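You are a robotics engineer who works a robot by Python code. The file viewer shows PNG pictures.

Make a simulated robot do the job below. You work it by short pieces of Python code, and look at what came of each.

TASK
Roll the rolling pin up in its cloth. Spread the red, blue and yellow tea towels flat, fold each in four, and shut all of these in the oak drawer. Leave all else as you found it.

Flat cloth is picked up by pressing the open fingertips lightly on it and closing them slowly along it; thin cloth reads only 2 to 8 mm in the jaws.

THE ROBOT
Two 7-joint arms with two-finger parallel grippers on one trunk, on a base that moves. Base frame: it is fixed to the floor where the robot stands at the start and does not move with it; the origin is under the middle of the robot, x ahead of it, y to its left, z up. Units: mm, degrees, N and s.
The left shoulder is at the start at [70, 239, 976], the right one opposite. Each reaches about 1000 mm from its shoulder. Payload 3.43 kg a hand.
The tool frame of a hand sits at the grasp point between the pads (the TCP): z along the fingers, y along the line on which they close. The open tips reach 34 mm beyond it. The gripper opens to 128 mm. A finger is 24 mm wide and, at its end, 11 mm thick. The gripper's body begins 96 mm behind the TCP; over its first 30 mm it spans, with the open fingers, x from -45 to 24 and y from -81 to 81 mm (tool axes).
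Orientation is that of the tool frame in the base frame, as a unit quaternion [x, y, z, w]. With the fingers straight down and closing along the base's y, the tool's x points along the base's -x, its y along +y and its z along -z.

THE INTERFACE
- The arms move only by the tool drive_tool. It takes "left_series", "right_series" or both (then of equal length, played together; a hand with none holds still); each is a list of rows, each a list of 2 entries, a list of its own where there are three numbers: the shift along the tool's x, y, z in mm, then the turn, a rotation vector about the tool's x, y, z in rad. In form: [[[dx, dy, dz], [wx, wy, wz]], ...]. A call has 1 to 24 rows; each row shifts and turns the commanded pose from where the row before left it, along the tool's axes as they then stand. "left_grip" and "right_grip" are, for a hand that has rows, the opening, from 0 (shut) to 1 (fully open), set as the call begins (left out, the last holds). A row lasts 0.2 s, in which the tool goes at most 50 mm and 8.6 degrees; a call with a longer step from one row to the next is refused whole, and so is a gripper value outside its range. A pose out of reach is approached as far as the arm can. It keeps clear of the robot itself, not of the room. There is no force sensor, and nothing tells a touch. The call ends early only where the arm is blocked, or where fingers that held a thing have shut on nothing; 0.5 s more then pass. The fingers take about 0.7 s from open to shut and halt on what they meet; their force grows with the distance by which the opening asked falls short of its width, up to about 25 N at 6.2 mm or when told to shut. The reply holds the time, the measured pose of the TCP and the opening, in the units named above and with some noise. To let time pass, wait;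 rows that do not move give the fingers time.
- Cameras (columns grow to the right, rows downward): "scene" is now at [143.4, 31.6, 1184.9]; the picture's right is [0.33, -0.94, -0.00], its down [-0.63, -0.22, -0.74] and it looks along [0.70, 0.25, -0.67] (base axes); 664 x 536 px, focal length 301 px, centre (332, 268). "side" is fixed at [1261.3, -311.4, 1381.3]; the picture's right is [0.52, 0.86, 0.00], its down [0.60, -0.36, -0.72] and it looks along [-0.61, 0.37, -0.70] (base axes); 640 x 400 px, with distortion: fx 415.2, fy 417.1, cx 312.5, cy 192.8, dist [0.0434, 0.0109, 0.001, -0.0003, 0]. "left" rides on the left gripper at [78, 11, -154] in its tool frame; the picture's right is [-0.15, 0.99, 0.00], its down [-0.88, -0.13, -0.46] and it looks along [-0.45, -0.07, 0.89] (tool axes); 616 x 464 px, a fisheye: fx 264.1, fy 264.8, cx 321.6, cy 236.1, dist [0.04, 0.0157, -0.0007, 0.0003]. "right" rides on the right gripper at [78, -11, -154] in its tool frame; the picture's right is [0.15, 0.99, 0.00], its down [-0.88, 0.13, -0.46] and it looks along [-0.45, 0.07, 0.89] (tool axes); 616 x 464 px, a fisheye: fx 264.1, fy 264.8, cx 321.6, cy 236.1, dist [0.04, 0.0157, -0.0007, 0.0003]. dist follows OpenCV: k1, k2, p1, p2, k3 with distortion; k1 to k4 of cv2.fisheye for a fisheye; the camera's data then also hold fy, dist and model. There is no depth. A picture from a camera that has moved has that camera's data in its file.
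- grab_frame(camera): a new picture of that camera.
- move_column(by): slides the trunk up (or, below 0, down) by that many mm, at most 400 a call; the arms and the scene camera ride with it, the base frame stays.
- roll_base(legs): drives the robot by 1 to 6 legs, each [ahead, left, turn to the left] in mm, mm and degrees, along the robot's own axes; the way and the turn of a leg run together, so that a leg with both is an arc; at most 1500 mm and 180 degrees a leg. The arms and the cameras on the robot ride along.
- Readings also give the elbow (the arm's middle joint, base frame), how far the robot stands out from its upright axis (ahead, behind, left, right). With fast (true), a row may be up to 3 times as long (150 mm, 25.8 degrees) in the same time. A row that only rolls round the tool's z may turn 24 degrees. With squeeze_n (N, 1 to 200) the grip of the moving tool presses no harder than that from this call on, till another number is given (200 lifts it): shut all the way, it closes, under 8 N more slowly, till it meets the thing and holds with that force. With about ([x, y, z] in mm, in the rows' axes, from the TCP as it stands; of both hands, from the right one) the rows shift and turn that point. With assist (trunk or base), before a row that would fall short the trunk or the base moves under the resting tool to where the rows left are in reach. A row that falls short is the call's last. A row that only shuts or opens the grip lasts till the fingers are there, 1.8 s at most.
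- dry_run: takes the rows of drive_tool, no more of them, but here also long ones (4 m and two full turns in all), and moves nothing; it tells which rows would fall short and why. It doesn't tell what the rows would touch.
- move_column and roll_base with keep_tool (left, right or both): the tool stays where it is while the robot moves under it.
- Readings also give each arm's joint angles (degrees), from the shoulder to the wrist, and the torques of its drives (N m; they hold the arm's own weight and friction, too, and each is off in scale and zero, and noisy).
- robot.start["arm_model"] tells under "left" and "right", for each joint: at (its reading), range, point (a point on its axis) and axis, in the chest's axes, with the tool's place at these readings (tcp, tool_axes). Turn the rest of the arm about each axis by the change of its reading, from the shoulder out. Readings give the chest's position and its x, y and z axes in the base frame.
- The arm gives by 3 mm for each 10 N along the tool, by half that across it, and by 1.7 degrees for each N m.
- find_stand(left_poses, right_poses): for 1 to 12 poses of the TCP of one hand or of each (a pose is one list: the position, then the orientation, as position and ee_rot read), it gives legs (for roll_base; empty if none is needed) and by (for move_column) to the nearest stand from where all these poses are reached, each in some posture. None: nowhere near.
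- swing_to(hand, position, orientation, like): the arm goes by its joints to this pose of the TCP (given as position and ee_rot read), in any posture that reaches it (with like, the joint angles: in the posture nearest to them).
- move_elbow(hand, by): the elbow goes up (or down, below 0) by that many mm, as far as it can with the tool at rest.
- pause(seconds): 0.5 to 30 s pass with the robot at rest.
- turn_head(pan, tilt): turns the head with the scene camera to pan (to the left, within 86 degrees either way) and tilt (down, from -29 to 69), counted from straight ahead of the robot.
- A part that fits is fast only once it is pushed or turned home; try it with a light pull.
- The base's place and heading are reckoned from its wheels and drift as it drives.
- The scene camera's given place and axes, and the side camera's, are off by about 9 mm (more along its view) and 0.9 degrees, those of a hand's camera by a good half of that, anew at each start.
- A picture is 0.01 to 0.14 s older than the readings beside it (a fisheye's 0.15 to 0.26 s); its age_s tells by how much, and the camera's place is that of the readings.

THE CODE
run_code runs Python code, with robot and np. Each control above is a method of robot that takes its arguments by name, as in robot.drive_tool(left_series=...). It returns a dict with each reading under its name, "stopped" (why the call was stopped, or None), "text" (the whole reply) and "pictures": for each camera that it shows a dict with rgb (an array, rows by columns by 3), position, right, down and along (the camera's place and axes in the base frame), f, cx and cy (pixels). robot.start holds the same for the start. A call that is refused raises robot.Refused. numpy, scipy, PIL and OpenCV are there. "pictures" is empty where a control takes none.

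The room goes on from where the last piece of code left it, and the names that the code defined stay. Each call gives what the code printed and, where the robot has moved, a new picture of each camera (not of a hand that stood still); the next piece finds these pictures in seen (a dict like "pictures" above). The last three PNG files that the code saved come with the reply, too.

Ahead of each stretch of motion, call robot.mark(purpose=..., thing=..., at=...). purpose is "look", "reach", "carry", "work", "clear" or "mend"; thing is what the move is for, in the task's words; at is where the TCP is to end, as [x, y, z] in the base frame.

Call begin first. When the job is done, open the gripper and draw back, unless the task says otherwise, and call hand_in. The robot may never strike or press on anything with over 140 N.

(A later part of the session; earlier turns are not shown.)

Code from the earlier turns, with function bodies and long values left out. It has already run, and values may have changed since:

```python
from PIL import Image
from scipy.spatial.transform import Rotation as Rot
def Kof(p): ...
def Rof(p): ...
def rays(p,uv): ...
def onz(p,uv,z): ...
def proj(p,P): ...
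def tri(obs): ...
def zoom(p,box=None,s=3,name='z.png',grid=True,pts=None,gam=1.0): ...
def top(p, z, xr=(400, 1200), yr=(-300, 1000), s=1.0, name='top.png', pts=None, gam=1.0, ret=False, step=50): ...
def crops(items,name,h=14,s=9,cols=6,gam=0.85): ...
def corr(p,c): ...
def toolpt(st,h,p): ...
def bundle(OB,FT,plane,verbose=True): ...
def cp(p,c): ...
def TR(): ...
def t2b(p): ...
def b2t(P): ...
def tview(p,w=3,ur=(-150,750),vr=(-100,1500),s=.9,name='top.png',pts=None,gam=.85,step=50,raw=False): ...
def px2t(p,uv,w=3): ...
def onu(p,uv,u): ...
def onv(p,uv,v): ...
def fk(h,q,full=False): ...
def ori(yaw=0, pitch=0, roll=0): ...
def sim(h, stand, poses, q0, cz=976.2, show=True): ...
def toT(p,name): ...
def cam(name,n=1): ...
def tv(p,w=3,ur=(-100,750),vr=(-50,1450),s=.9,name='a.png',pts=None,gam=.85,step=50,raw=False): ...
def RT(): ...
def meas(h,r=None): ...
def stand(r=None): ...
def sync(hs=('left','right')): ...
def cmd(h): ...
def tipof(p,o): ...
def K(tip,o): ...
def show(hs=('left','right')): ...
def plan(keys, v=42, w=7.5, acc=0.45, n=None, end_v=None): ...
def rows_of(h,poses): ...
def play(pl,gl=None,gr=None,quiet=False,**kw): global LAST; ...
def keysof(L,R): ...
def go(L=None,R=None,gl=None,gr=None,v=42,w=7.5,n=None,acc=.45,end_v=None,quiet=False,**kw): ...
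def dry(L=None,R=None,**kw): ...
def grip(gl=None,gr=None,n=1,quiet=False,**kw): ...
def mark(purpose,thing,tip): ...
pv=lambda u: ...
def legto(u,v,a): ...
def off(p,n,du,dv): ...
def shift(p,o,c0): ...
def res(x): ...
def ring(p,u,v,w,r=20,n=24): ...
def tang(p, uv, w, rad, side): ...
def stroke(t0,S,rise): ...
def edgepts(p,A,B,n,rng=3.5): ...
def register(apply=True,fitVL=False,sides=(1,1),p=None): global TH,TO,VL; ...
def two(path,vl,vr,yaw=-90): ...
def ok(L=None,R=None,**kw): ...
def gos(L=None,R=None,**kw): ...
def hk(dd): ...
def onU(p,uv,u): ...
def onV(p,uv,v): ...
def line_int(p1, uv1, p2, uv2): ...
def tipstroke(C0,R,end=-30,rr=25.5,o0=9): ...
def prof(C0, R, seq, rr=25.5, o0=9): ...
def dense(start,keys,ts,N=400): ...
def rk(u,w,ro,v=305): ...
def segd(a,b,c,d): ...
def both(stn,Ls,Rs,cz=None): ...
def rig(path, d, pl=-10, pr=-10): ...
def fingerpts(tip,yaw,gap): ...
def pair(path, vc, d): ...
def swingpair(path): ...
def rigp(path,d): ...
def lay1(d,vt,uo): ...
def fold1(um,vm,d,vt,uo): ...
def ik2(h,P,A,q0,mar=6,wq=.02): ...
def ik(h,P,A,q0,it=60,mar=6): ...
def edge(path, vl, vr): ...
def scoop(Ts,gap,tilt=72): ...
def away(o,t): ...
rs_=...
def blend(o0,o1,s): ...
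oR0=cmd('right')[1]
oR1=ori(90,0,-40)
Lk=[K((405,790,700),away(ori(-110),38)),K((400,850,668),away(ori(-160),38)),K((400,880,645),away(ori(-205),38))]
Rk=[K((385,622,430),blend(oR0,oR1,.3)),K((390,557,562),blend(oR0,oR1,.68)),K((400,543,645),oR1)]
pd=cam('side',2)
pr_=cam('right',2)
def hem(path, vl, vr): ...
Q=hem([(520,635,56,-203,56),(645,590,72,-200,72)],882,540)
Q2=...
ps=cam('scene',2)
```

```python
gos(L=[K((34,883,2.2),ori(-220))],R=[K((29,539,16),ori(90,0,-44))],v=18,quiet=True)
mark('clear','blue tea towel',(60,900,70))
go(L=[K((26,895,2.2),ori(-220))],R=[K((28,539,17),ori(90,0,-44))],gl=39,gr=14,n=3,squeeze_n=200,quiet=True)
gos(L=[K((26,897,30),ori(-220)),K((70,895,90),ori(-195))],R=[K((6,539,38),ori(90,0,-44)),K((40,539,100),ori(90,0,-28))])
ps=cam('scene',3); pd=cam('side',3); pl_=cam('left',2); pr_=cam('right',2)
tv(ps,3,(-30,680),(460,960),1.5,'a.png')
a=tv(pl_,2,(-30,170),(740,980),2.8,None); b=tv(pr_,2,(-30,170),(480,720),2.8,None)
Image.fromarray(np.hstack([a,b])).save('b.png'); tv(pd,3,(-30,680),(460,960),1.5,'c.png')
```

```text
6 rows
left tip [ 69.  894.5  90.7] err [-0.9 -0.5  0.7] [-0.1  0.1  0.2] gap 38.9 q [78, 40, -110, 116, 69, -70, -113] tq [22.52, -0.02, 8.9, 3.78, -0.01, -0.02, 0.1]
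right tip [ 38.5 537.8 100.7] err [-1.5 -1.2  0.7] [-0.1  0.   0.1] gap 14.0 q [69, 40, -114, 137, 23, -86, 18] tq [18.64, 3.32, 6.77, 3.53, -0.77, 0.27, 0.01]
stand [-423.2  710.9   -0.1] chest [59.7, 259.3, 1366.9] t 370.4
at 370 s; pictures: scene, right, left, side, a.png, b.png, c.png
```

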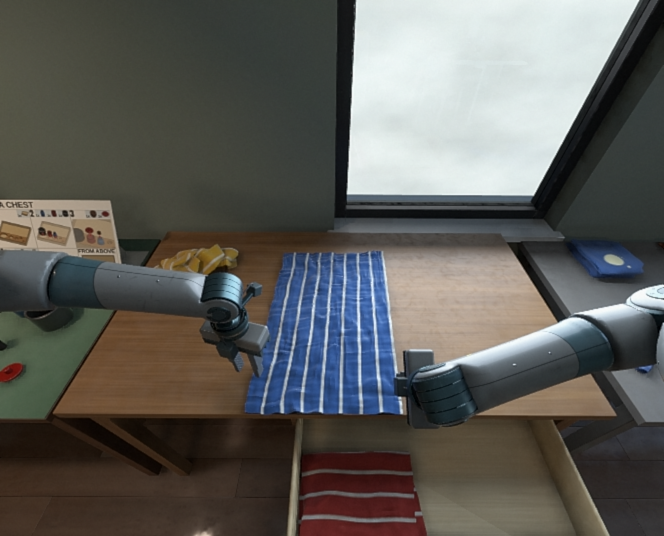

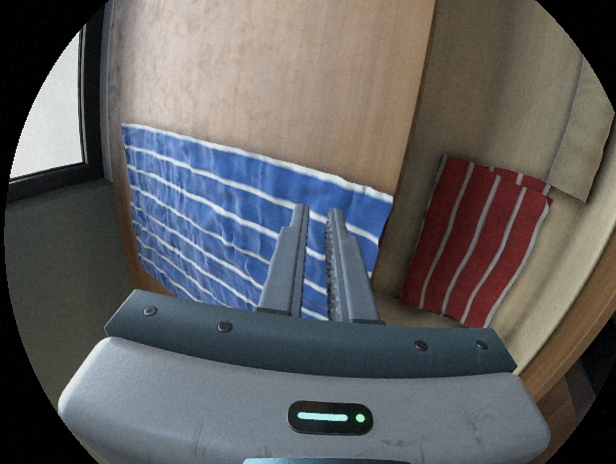

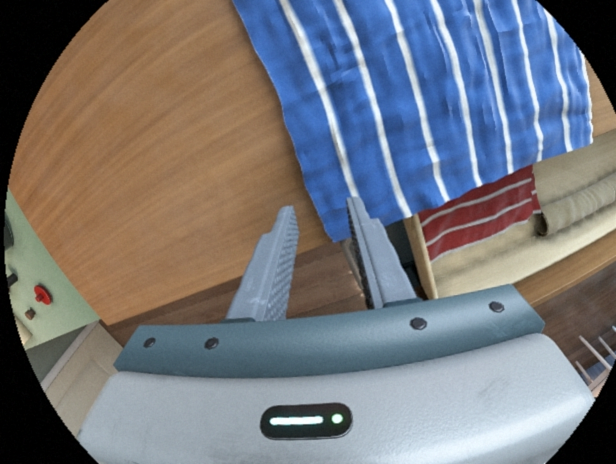

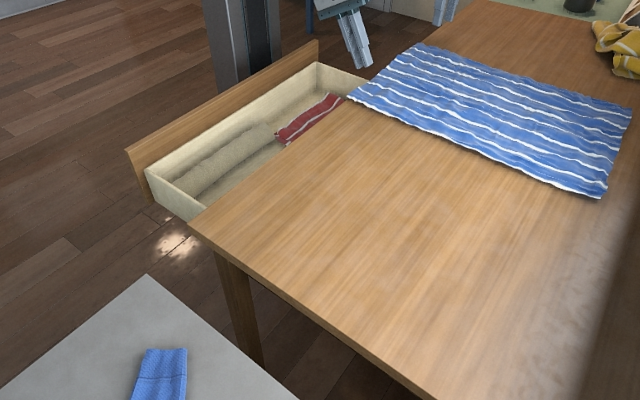

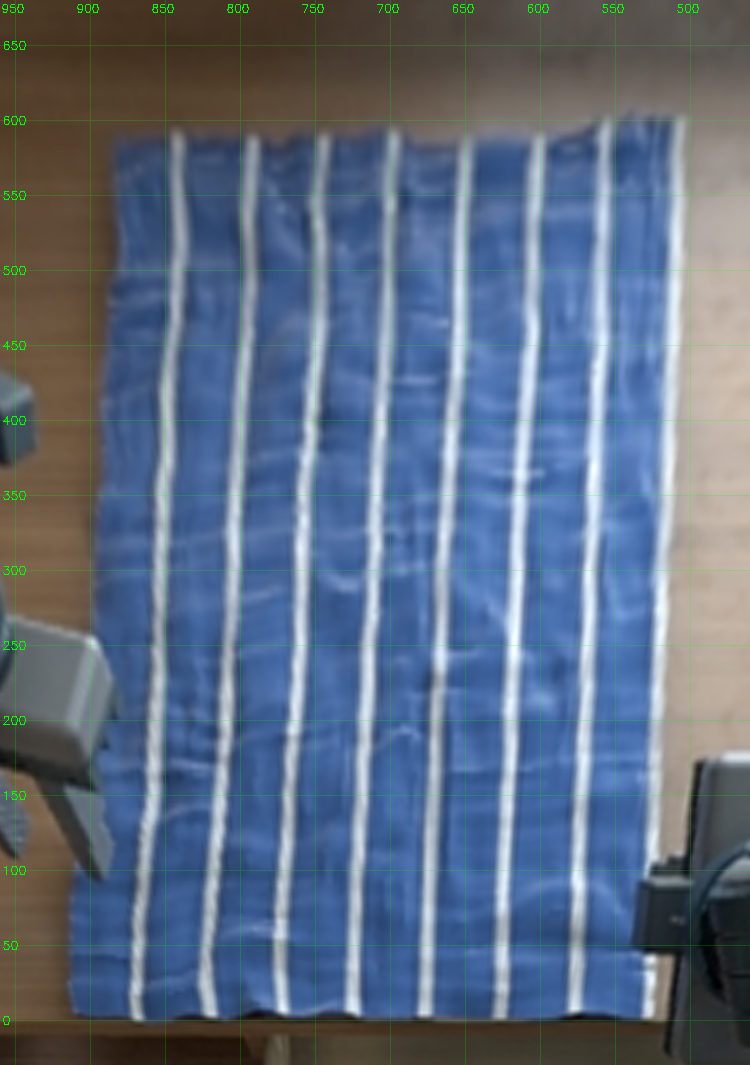

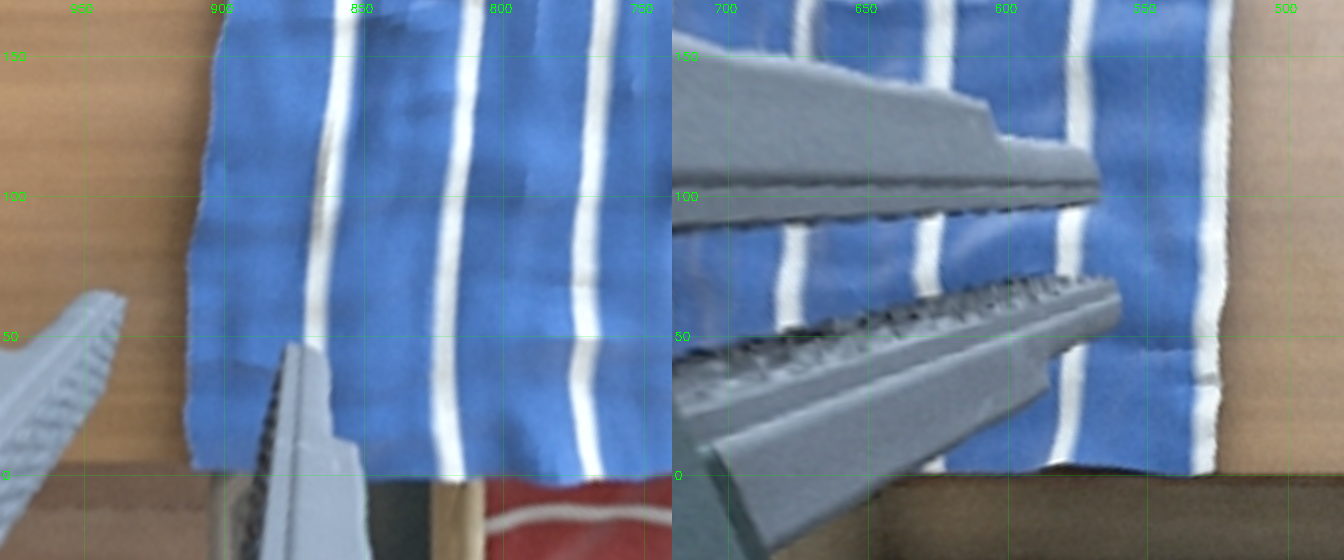

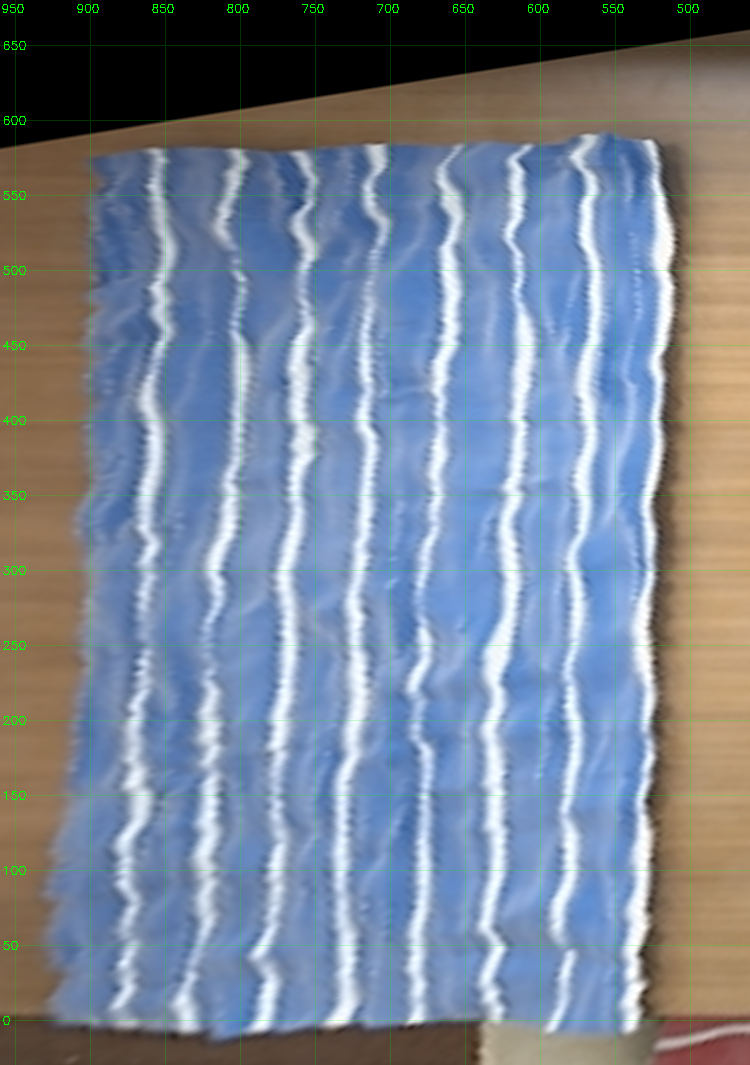

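```python
FL=Rot.from_euler('z',180,degrees=True)
def rigp2(path,d):
    k=rigp(path,d); k['R']=[(p,o*FL) for p,o in k['R']]; return k
mark('reach','blue tea towel (middle line)',(294,877,0))
gos(L=[K((190,885,150),ori(-143)),K((294,877,180),ori(-92))],R=[K((180,538,155),ori(89,0,-12)),K((299,538,180),ori(88))],gl=52,gr=52)
LAST=robot.move_column(by=-147); sync(); show()
pl_=cam('left',2); pr_=cam('right',2); ps=cam('scene',2)
a=tv(pl_,3,(215,375),(800,960),3.6,None,pts=fingerpts((294,877,0),-92,52)); b=tv(pr_,3,(215,375),(460,620),3.6,None,pts=fingerpts((299,538,0),88,52))
Image.fromarray(np.hstack([a,b])).save('a.png')
a=tv(pl_,3,(-30,650),(800,960),1.5,None); b=tv(pr_,3,(-30,650),(460,620),1.5,None); Image.fromarray(np.hstack([a,b])).save('b.png')
```

```text
16 rows
left tip [293.3 876.7 180. ] err [-0.6 -0.3  0. ] [ 0.   0.2 -0. ] gap 51.8 q [83, 25, -97, 74, 87, -79, -43] tq [31.18, -0.61, 9.72, 1.5, -0.02, -0.16, 0.08]
right tip [297.6 536.5 179. ] err [-1.3 -1.5 -1. ] [ 0.   0.2 -0.1] gap 52.1 q [85, 25, -100, 72, 90, -77, -40] tq [31.2, 0.66, 9.8, -0.2, -0.28, 0.39, -0.02]
stand [-423.2  710.9   -0.1] chest [61.4, 260.0, 1366.6] t 374.3
left tip [293.3 876.6  34.3] err [0. 0. 0.] [0. 0. 0.] gap 51.8 q [84, 25, -97, 74, 87, -79, -43] tq [30.32, -0.96, 9.16, 0.92, 0.01, 0.06, 0.05]
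right tip [297.5 536.4  32.8] err [0. 0. 0.] [0. 0. 0.] gap 52.1 q [86, 25, -101, 72, 90, -76, -40] tq [30.46, 0.54, 9.48, -0.7, -0.16, 0.42, -0.04]
stand [-423.2  710.9   -0.1] chest [60.6, 259.5, 1218.2] t 376.7
at 377 s; pictures: scene, right, left, side, a.png, b.png
```

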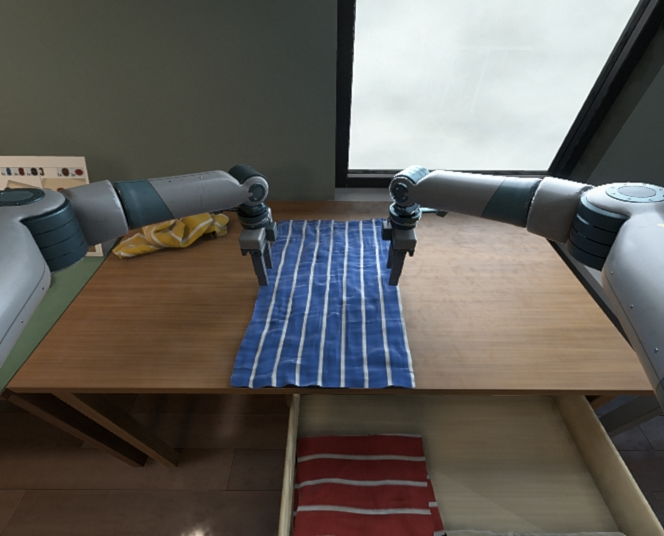

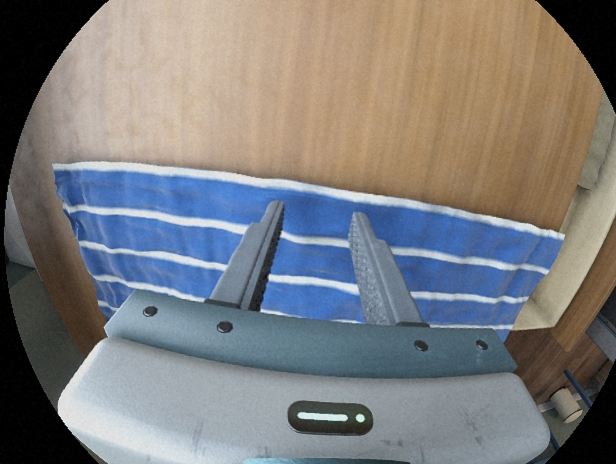

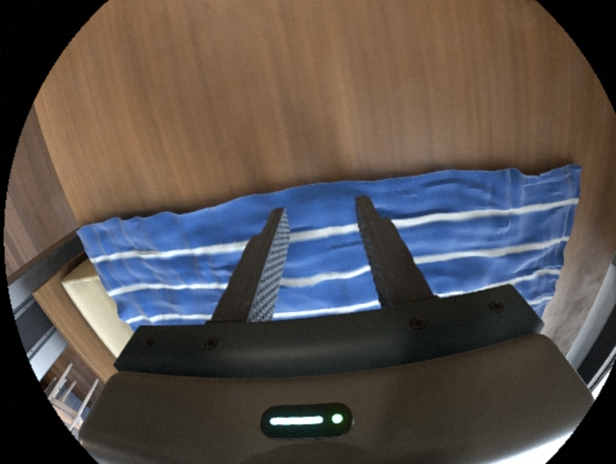

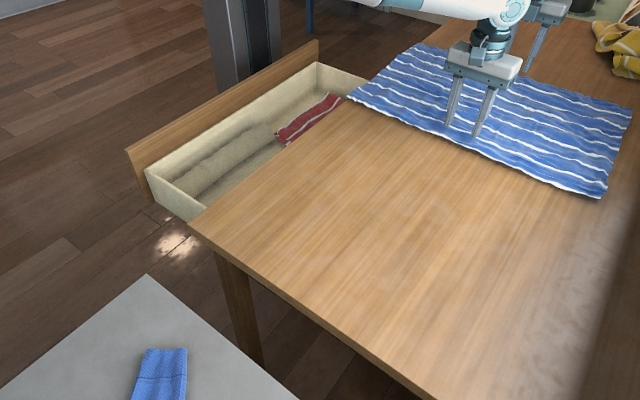

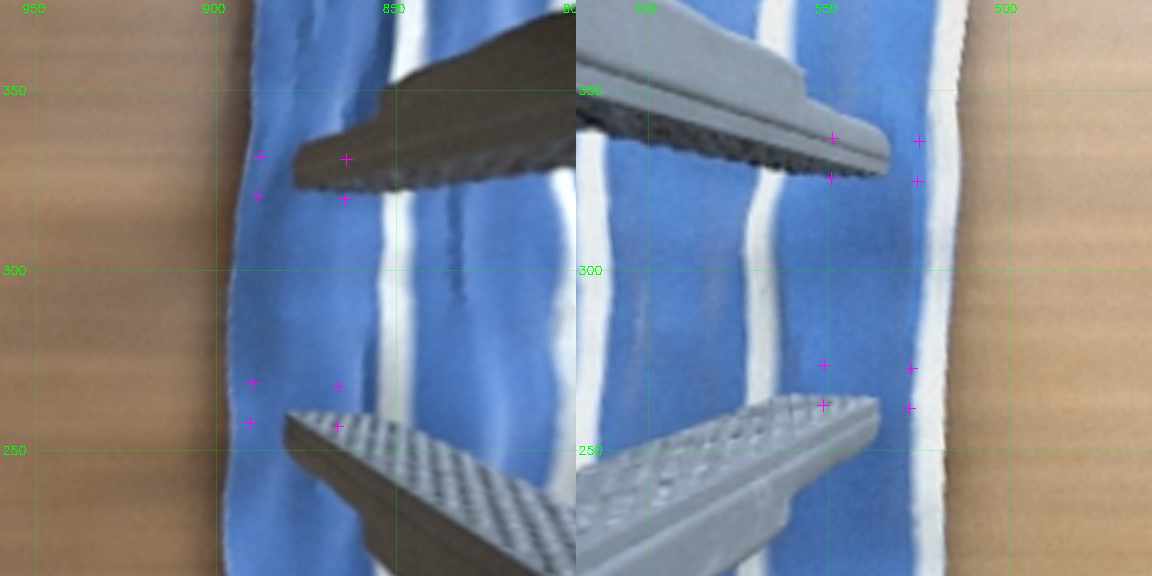

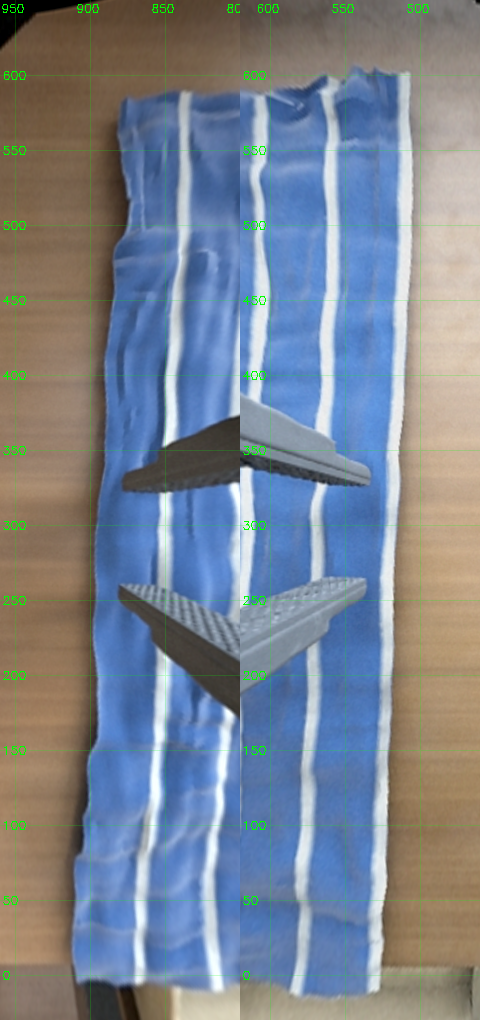

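```python
go(L=[K((292.5,874.5,0.3),ori(-92))],R=[K((298,538,0.3),ori(88))],v=20,quiet=True)
grip(gl=0,gr=0,squeeze_n=24)
assert 1<LAST['left_finger_gap']<9 and 1<LAST['right_finger_gap']<9
mark('work','blue tea towel (first fold)',(343,746,16))
gos(**rigp2([(295,706,60,-90,0,0,0)],170),quiet=True,end_v=.9) if False else None
a=rigp2([(295,706,60,-90,0,0,0)],170); b=rigp2([(295,700,190,-91,0,0,0),(295,675,312,-97,3,0,0)],173.5)
gos(L=a['L']+b['L'],R=a['R']+b['R'])
ps=cam('scene',3); pd=cam('side',3)
zoom(ps,(220,80,460,320),4,'a.png',gam=.7); zoom(pd,(400,0,620,160),5,'b.png')
```

```text
1 rows
left tip [291.9 873.7   3.3] err [-0.7 -0.8  3. ] [ 0.1 -0.2  0.2] gap 5.6 q [81, 24, -97, 72, 85, -77, -43] tq [26.39, 0.23, 6.87, 1.0, -0.29, 0.34, 0.1]
right tip [297.8 538.3   3.2] err [-0.2  0.5  2.9] [-0.2 -0.1 -0.1] gap 4.5 q [83, 24, -101, 70, 88, -75, -41] tq [27.78, 0.84, 7.98, -1.08, -0.43, 0.77, 0.0]
stand [-423.2  710.9   -0.1] chest [58.8, 258.7, 1218.3] t 382.9
9 rows
left tip [315.9 847.3 311.2] err [-0.3  0.2 -0.8] [-0.2 -0.1  0.3] gap 2.5 q [104, 21, -89, 68, 97, -98, -49] tq [30.9, -1.56, 9.18, 0.19, -0.09, -0.03, 0.04]
right tip [273.7 502.6 311.5] err [-0.2 -0.2 -0.5] [ 0.  -0.   0.2] gap 2.5 q [107, 32, -94, 81, 101, -96, -34] tq [29.81, -1.58, 10.31, -1.79, -0.22, 0.26, 0.03]
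stand [-423.2  710.9   -0.1] chest [60.9, 259.3, 1219.4] t 385.9
at 386 s; pictures: scene, right, left, side, a.png, b.png
```

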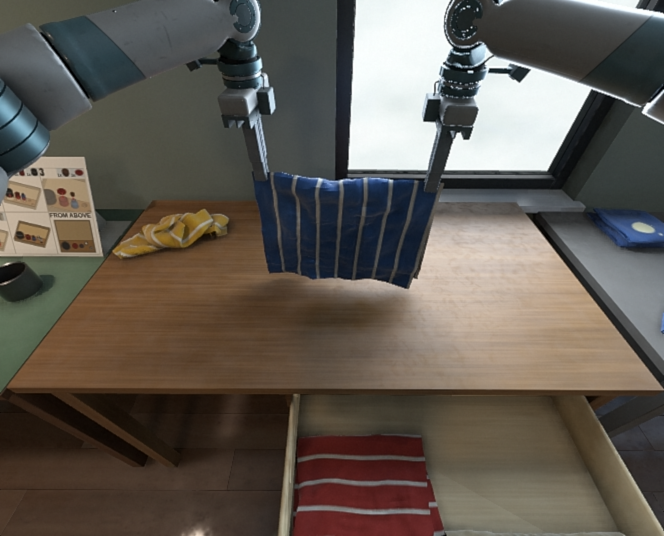

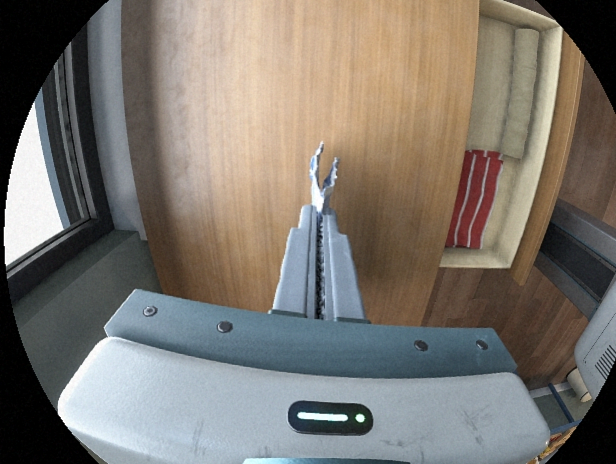

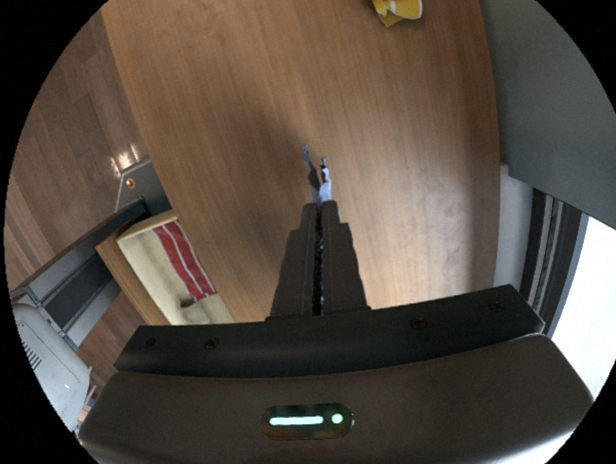

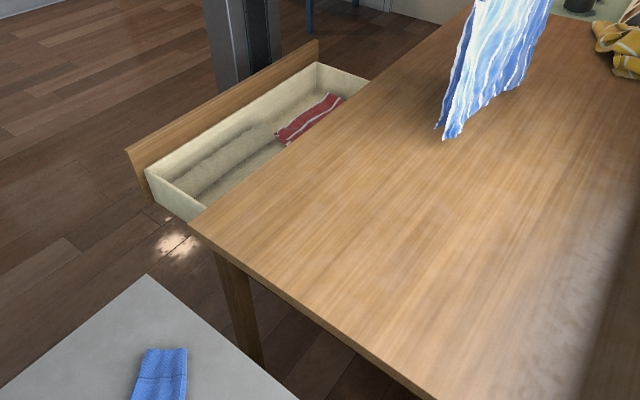

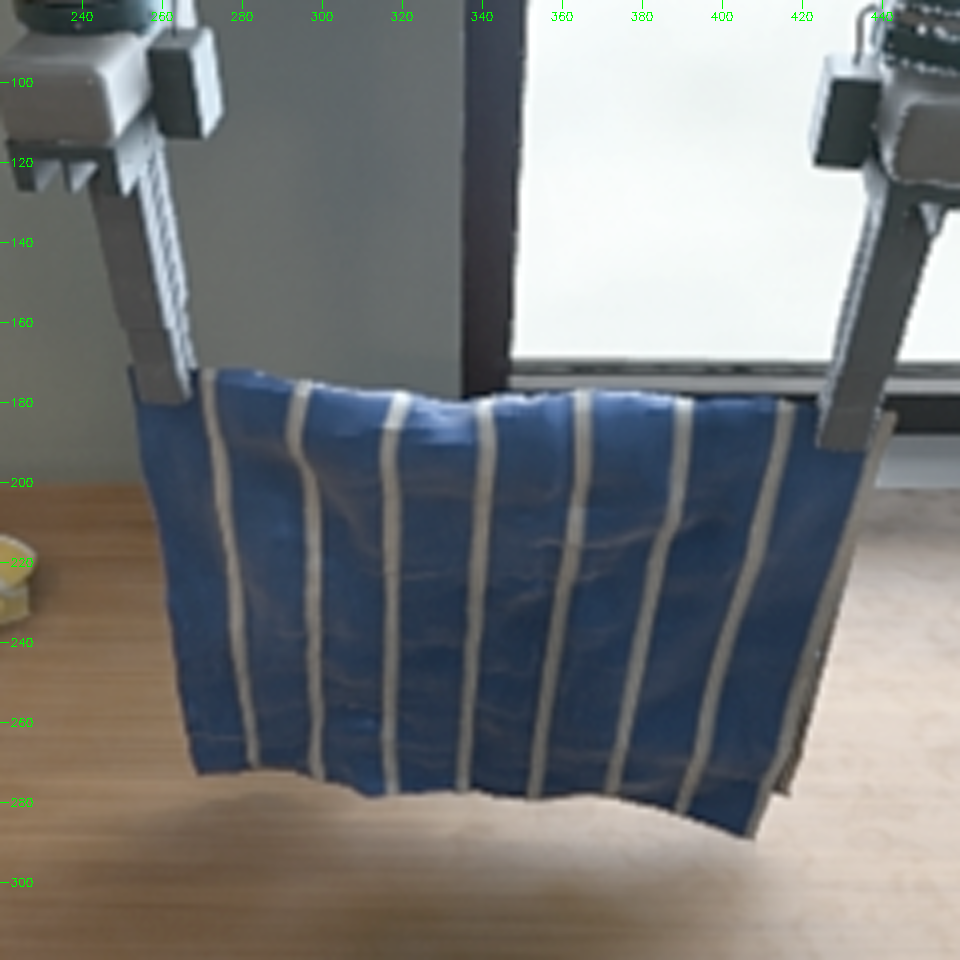

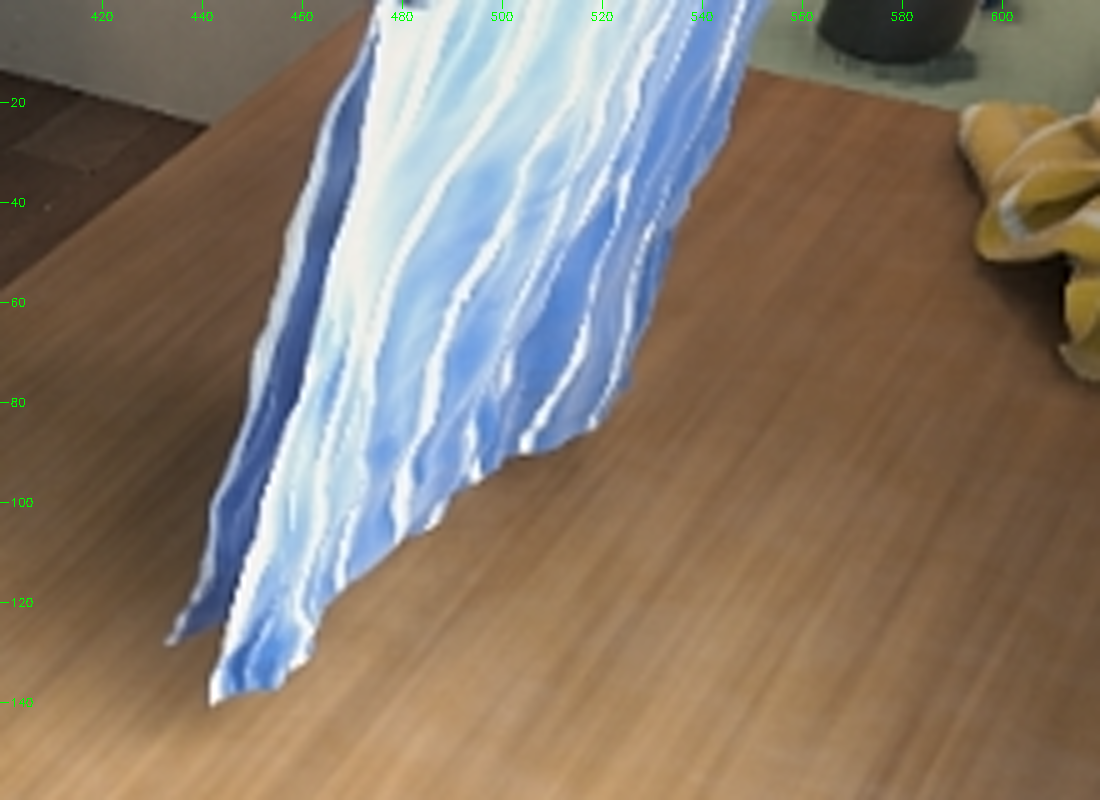

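```python
pl_=cam('left',2); pr_=cam('right',2); ps=cam('scene',2); pd=cam('side',2)
Image.fromarray(np.hstack([rs_(pr_,(295,130,355,215),7),rs_(pl_,(290,130,350,215),7),rs_(ps,(380,225,440,310),7)])).save('a.png')
print('near layer R',tri([(ps,(408,289)),(pd,(433,128.5)),(pr_,(337,157))]),'far layer R',tri([(ps,(417,278.5)),(pd,(442,141)),(pr_,(322,142))]))
print('near layer L',tri([(ps,(269,273)),(pl_,(305,144))]))
```

```text
near layer R (array([250.7, 498.7,  33.1]), array([1.8, 2.8, 3.6])) far layer R (array([282.7, 470.7,  35.1]), array([1.4, 1.3, 1.8]))
near layer L (array([309.7, 872.2,  27.3]), array([0.5, 0.5]))
at 388 s; pictures: a.png
```

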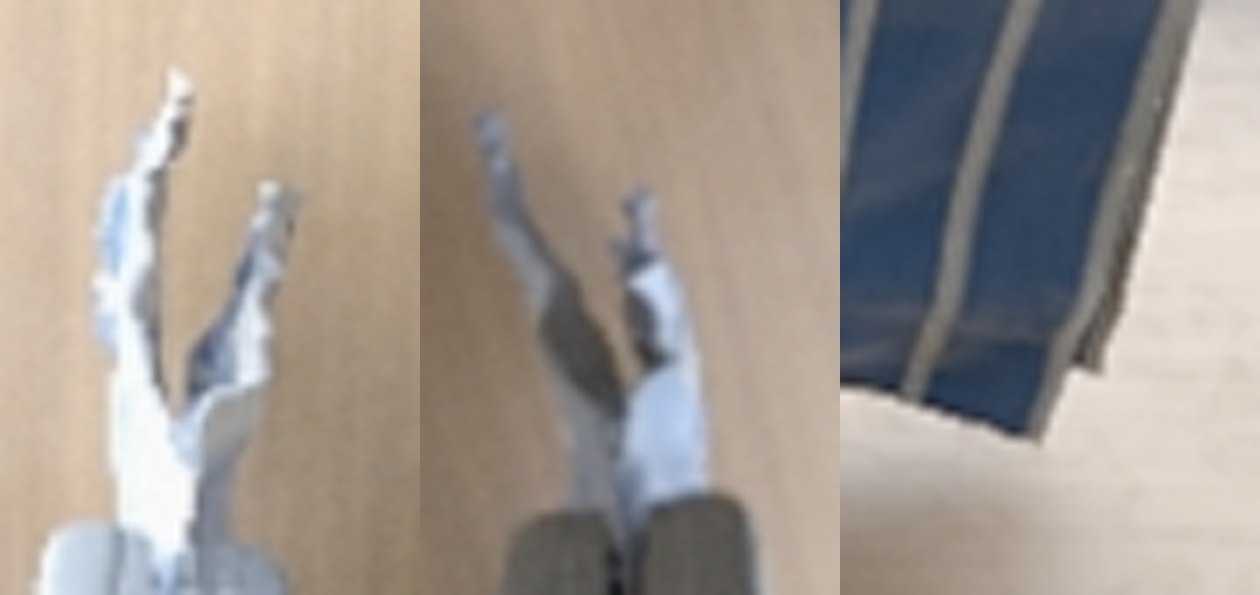

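```python
d=174.5
F2=rigp2([(272,610,315,-122,12,-7,0),(208,500,316,-158,25,-14,2),(-15+d,430,300,-180,28,-15,3)],d)
F3=rigp2([(-15+d,452,280,-180,28,-14,2),(-15+d,505,252,-180,28,-13,2),(-13+d,618,140,-180,27,-8,0),(-11+d,744,15,-180,27,-1,-1)],d)
both(stand(),F2['L']+F3['L'],F2['R']+F3['R']); print(ok(L=F2['L']+F3['L'],R=F2['R']+F3['R']))
gos(**F2,v=36,w=6,acc=.3)
ps=cam('scene',2); pd=cam('side',2); pr_=cam('right',2)
zoom(pd,(280,0,520,180),5,'b.png'); zoom(ps,(420,320,540,420),8,'a.png',gam=.7)
```

```text
L [103.  10. -90.  60.  90. -89. -72.] 0 R [111.  43. -95. 107.  96. -96.   5.] 0 dist 316
L [100.  -1. -86.  57.  86. -72. -95.] 0 R [ 121.   41. -103.  129.  103. -105.   61.] 0 dist 265
L [  97.  -15.  -81.   40.   91.  -68. -121.] 0 R [ 123.   38. -108.  132.  113. -104.   87.] 0 dist 203
L [  95.  -11.  -82.   46.   91.  -68. -120.] 0 R [ 121.   35. -109.  133.  112. -101.   91.] 0 dist 214
L [  92.   -3.  -83.   56.   90.  -67. -118.] 0 R [ 117.   26. -109.  130.  111.  -98.   97.] 0 dist 224
L [  83.   10.  -84.   64.   92.  -65. -127.] 0 R [ 104.    8. -112.  122.  102.  -91.  109.] 0 dist 231
L [  73.   17.  -82.   55.   98.  -67. -148.] 0 R [  91.  -11. -118.  100.   95.  -88.  109.] 0 dist 190
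True
18 rows
left tip [334.2 430.5 300. ] err [ 0.1  0.7 -0.1] [-0.3 -0.1  0.1] gap 2.5 q [96, -13, -80, 44, 89, -69, -118] tq [30.63, 1.13, 8.17, 1.75, 0.08, 0.62, -0.03]
right tip [-15.6 429.3 300. ] err [-0.7 -0.7  0.1] [ 0.1 -0.2  0.1] gap 2.5 q [129, 37, -114, 133, 114, -100, 86] tq [20.05, -3.52, 8.16, -3.64, -0.15, -0.32, 0.04]
stand [-423.1  710.9   -0.1] chest [60.5, 257.5, 1219.0] t 392.8
at 393 s; pictures: scene, right, left, side, b.png, a.png
```

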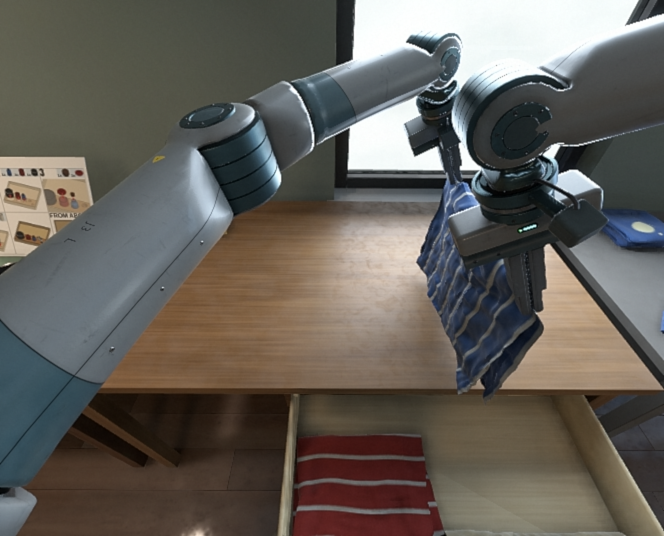

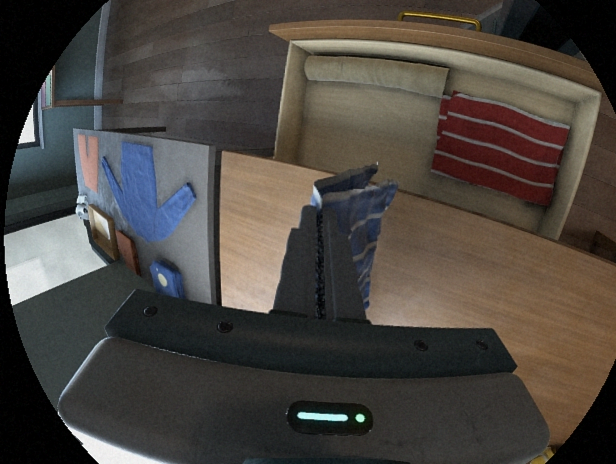

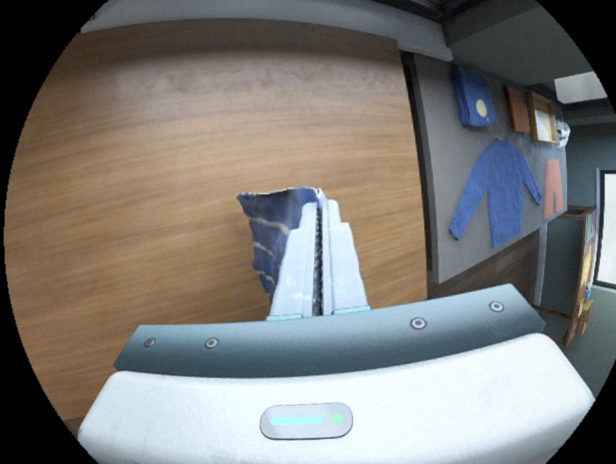

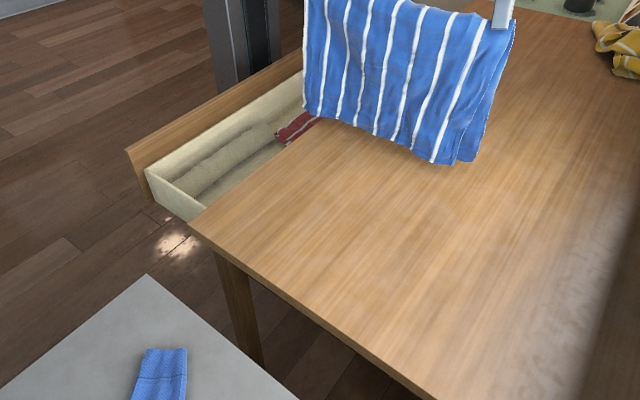

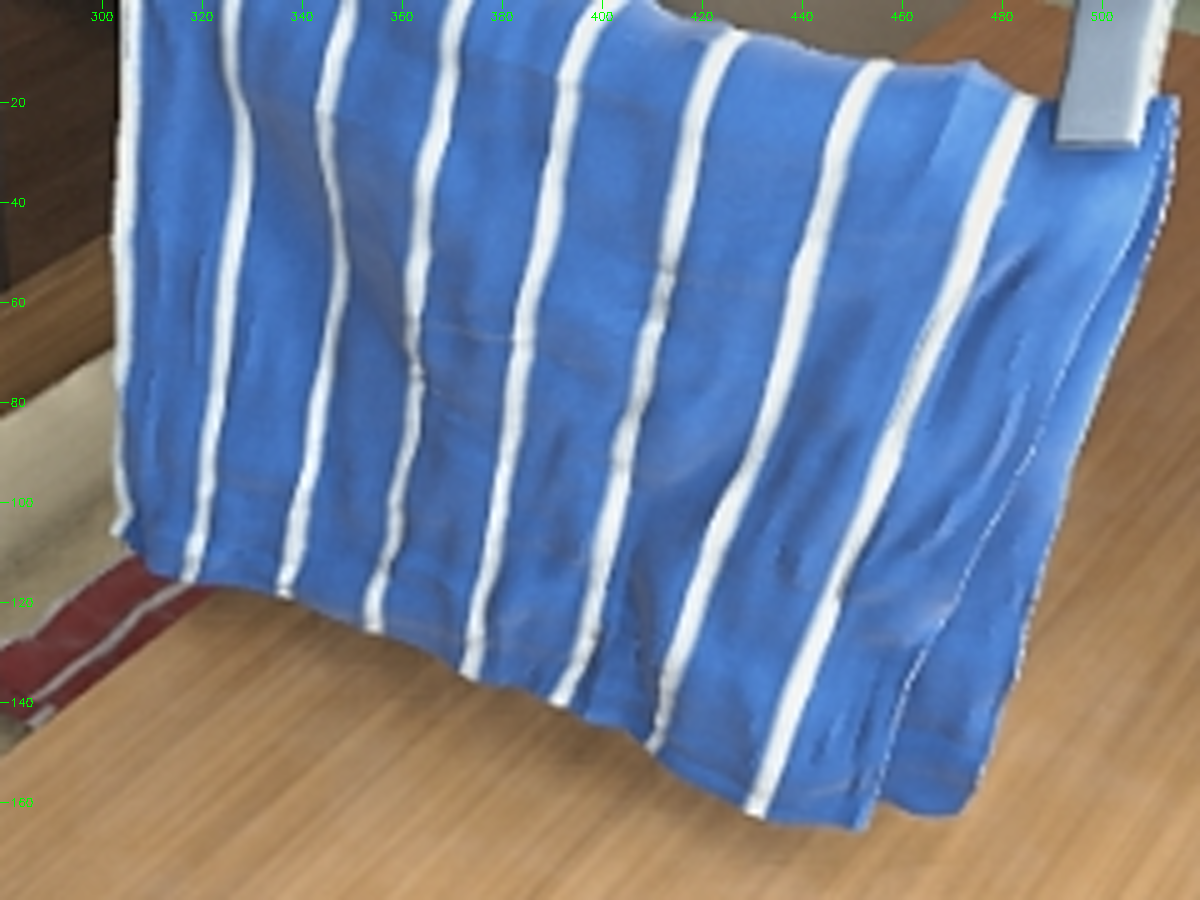

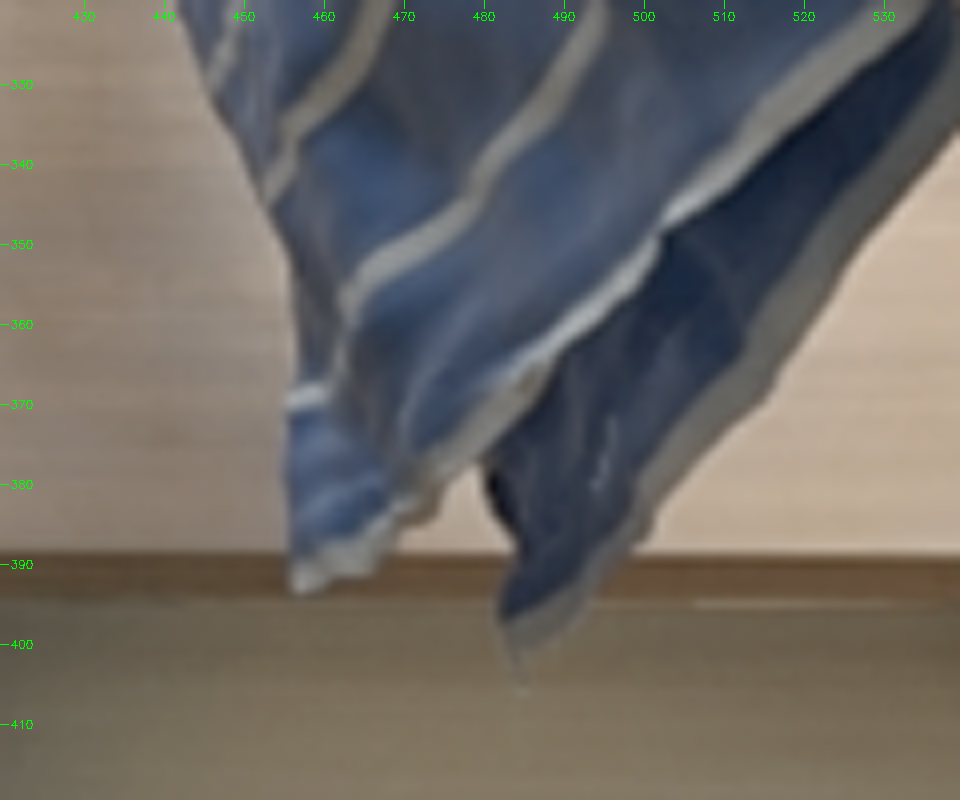

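```python
pl_=cam('left',2); pr_=cam('right',3); ps=cam('scene',2)
zoom(pr_,(305,150,415,230),9,'a.png',gam=.6)
print('top',tri([(ps,(485,406)),(pr_,(377.5,163)),(pd,(302,106.5))]))
print('low',tri([(ps,(456.5,394)),(pr_,(397.5,186))]))
print('low far',tri([(ps,(417,263)),(pl_,(237,197)),(pd,(472,162.5))]))
```

```text
top (array([-43.3, 400.3,  26.7]), array([1.8, 2. , 0.6]))
low (array([ -6.7, 435.9,  -8.2]), array([1.3, 1.3]))
low far (array([359.1, 453.7,  22.8]), array([2.8, 2.5, 1.4]))
at 394 s; pictures: a.png
```

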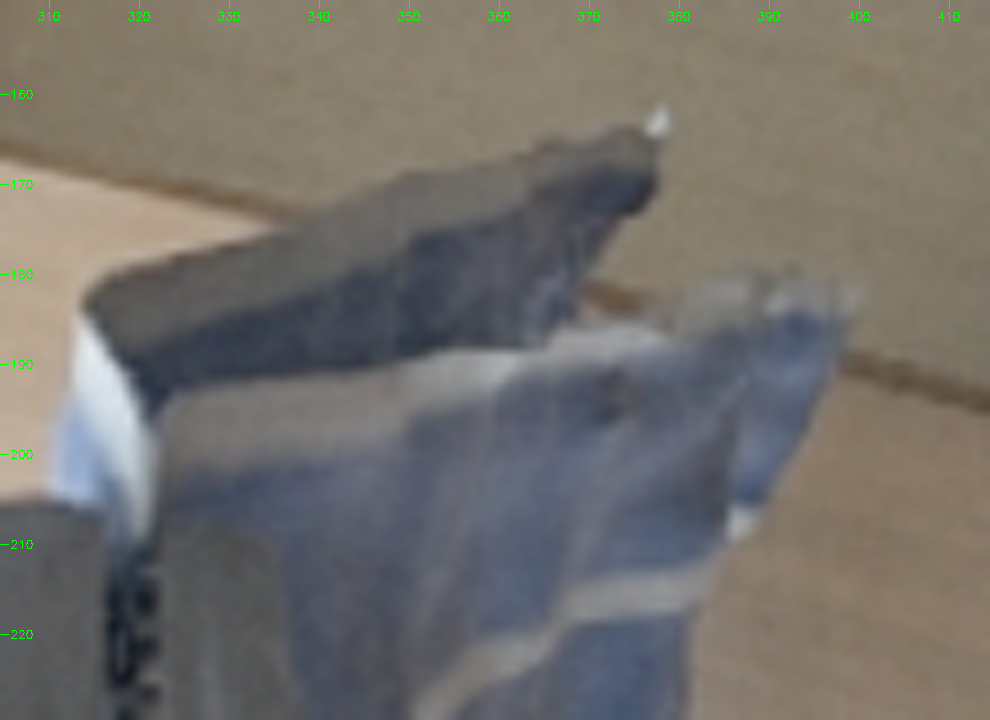

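```python
print('low',tri([(ps,(456.5,394)),(pr_,(400,182.5))]))
F3=rigp2([(-21+d,440,280,-180,28,-15,3),(-21+d,505,262,-180,28,-13,2),(-17+d,624,140,-180,27,-8,0),(-12+d,750,15,-180,27,-1,-1)],d)
gos(**F3,v=36,acc=.4)
ps=cam('scene',3); pd=cam('side',3); pr_=cam('right',3)
tv(pd,5,(-80,420),(400,810),2,'a.png'); zoom(ps,(290,350,460,425),7,'b.png',gam=.7); zoom(pr_,(320,170,520,290),6,'c.png',gam=.7)
```

```text
low (array([-16. , 442.9,  11.2]), array([0.3, 0.3]))
14 rows
left tip [336.8 750.1  14.9] err [-0.2  0.1 -0.2] [-0.  0. -0.] gap 2.5 q [73, 19, -82, 58, 96, -66, -147] tq [31.54, -1.55, 9.18, 3.33, 0.41, 0.37, 0.01]
right tip [-12.9 749.8  15. ] err [-0.8 -0.3  0. ] [0.1 0.2 0.2] gap 2.5 q [93, -12, -119, 100, 96, -86, 110] tq [24.5, 1.49, 8.92, -0.52, 0.01, -0.2, 0.05]
stand [-423.2  710.9   -0.1] chest [59.7, 260.7, 1221.8] t 398.3
at 398 s; pictures: scene, right, left, side, a.png, b.png, c.png
```

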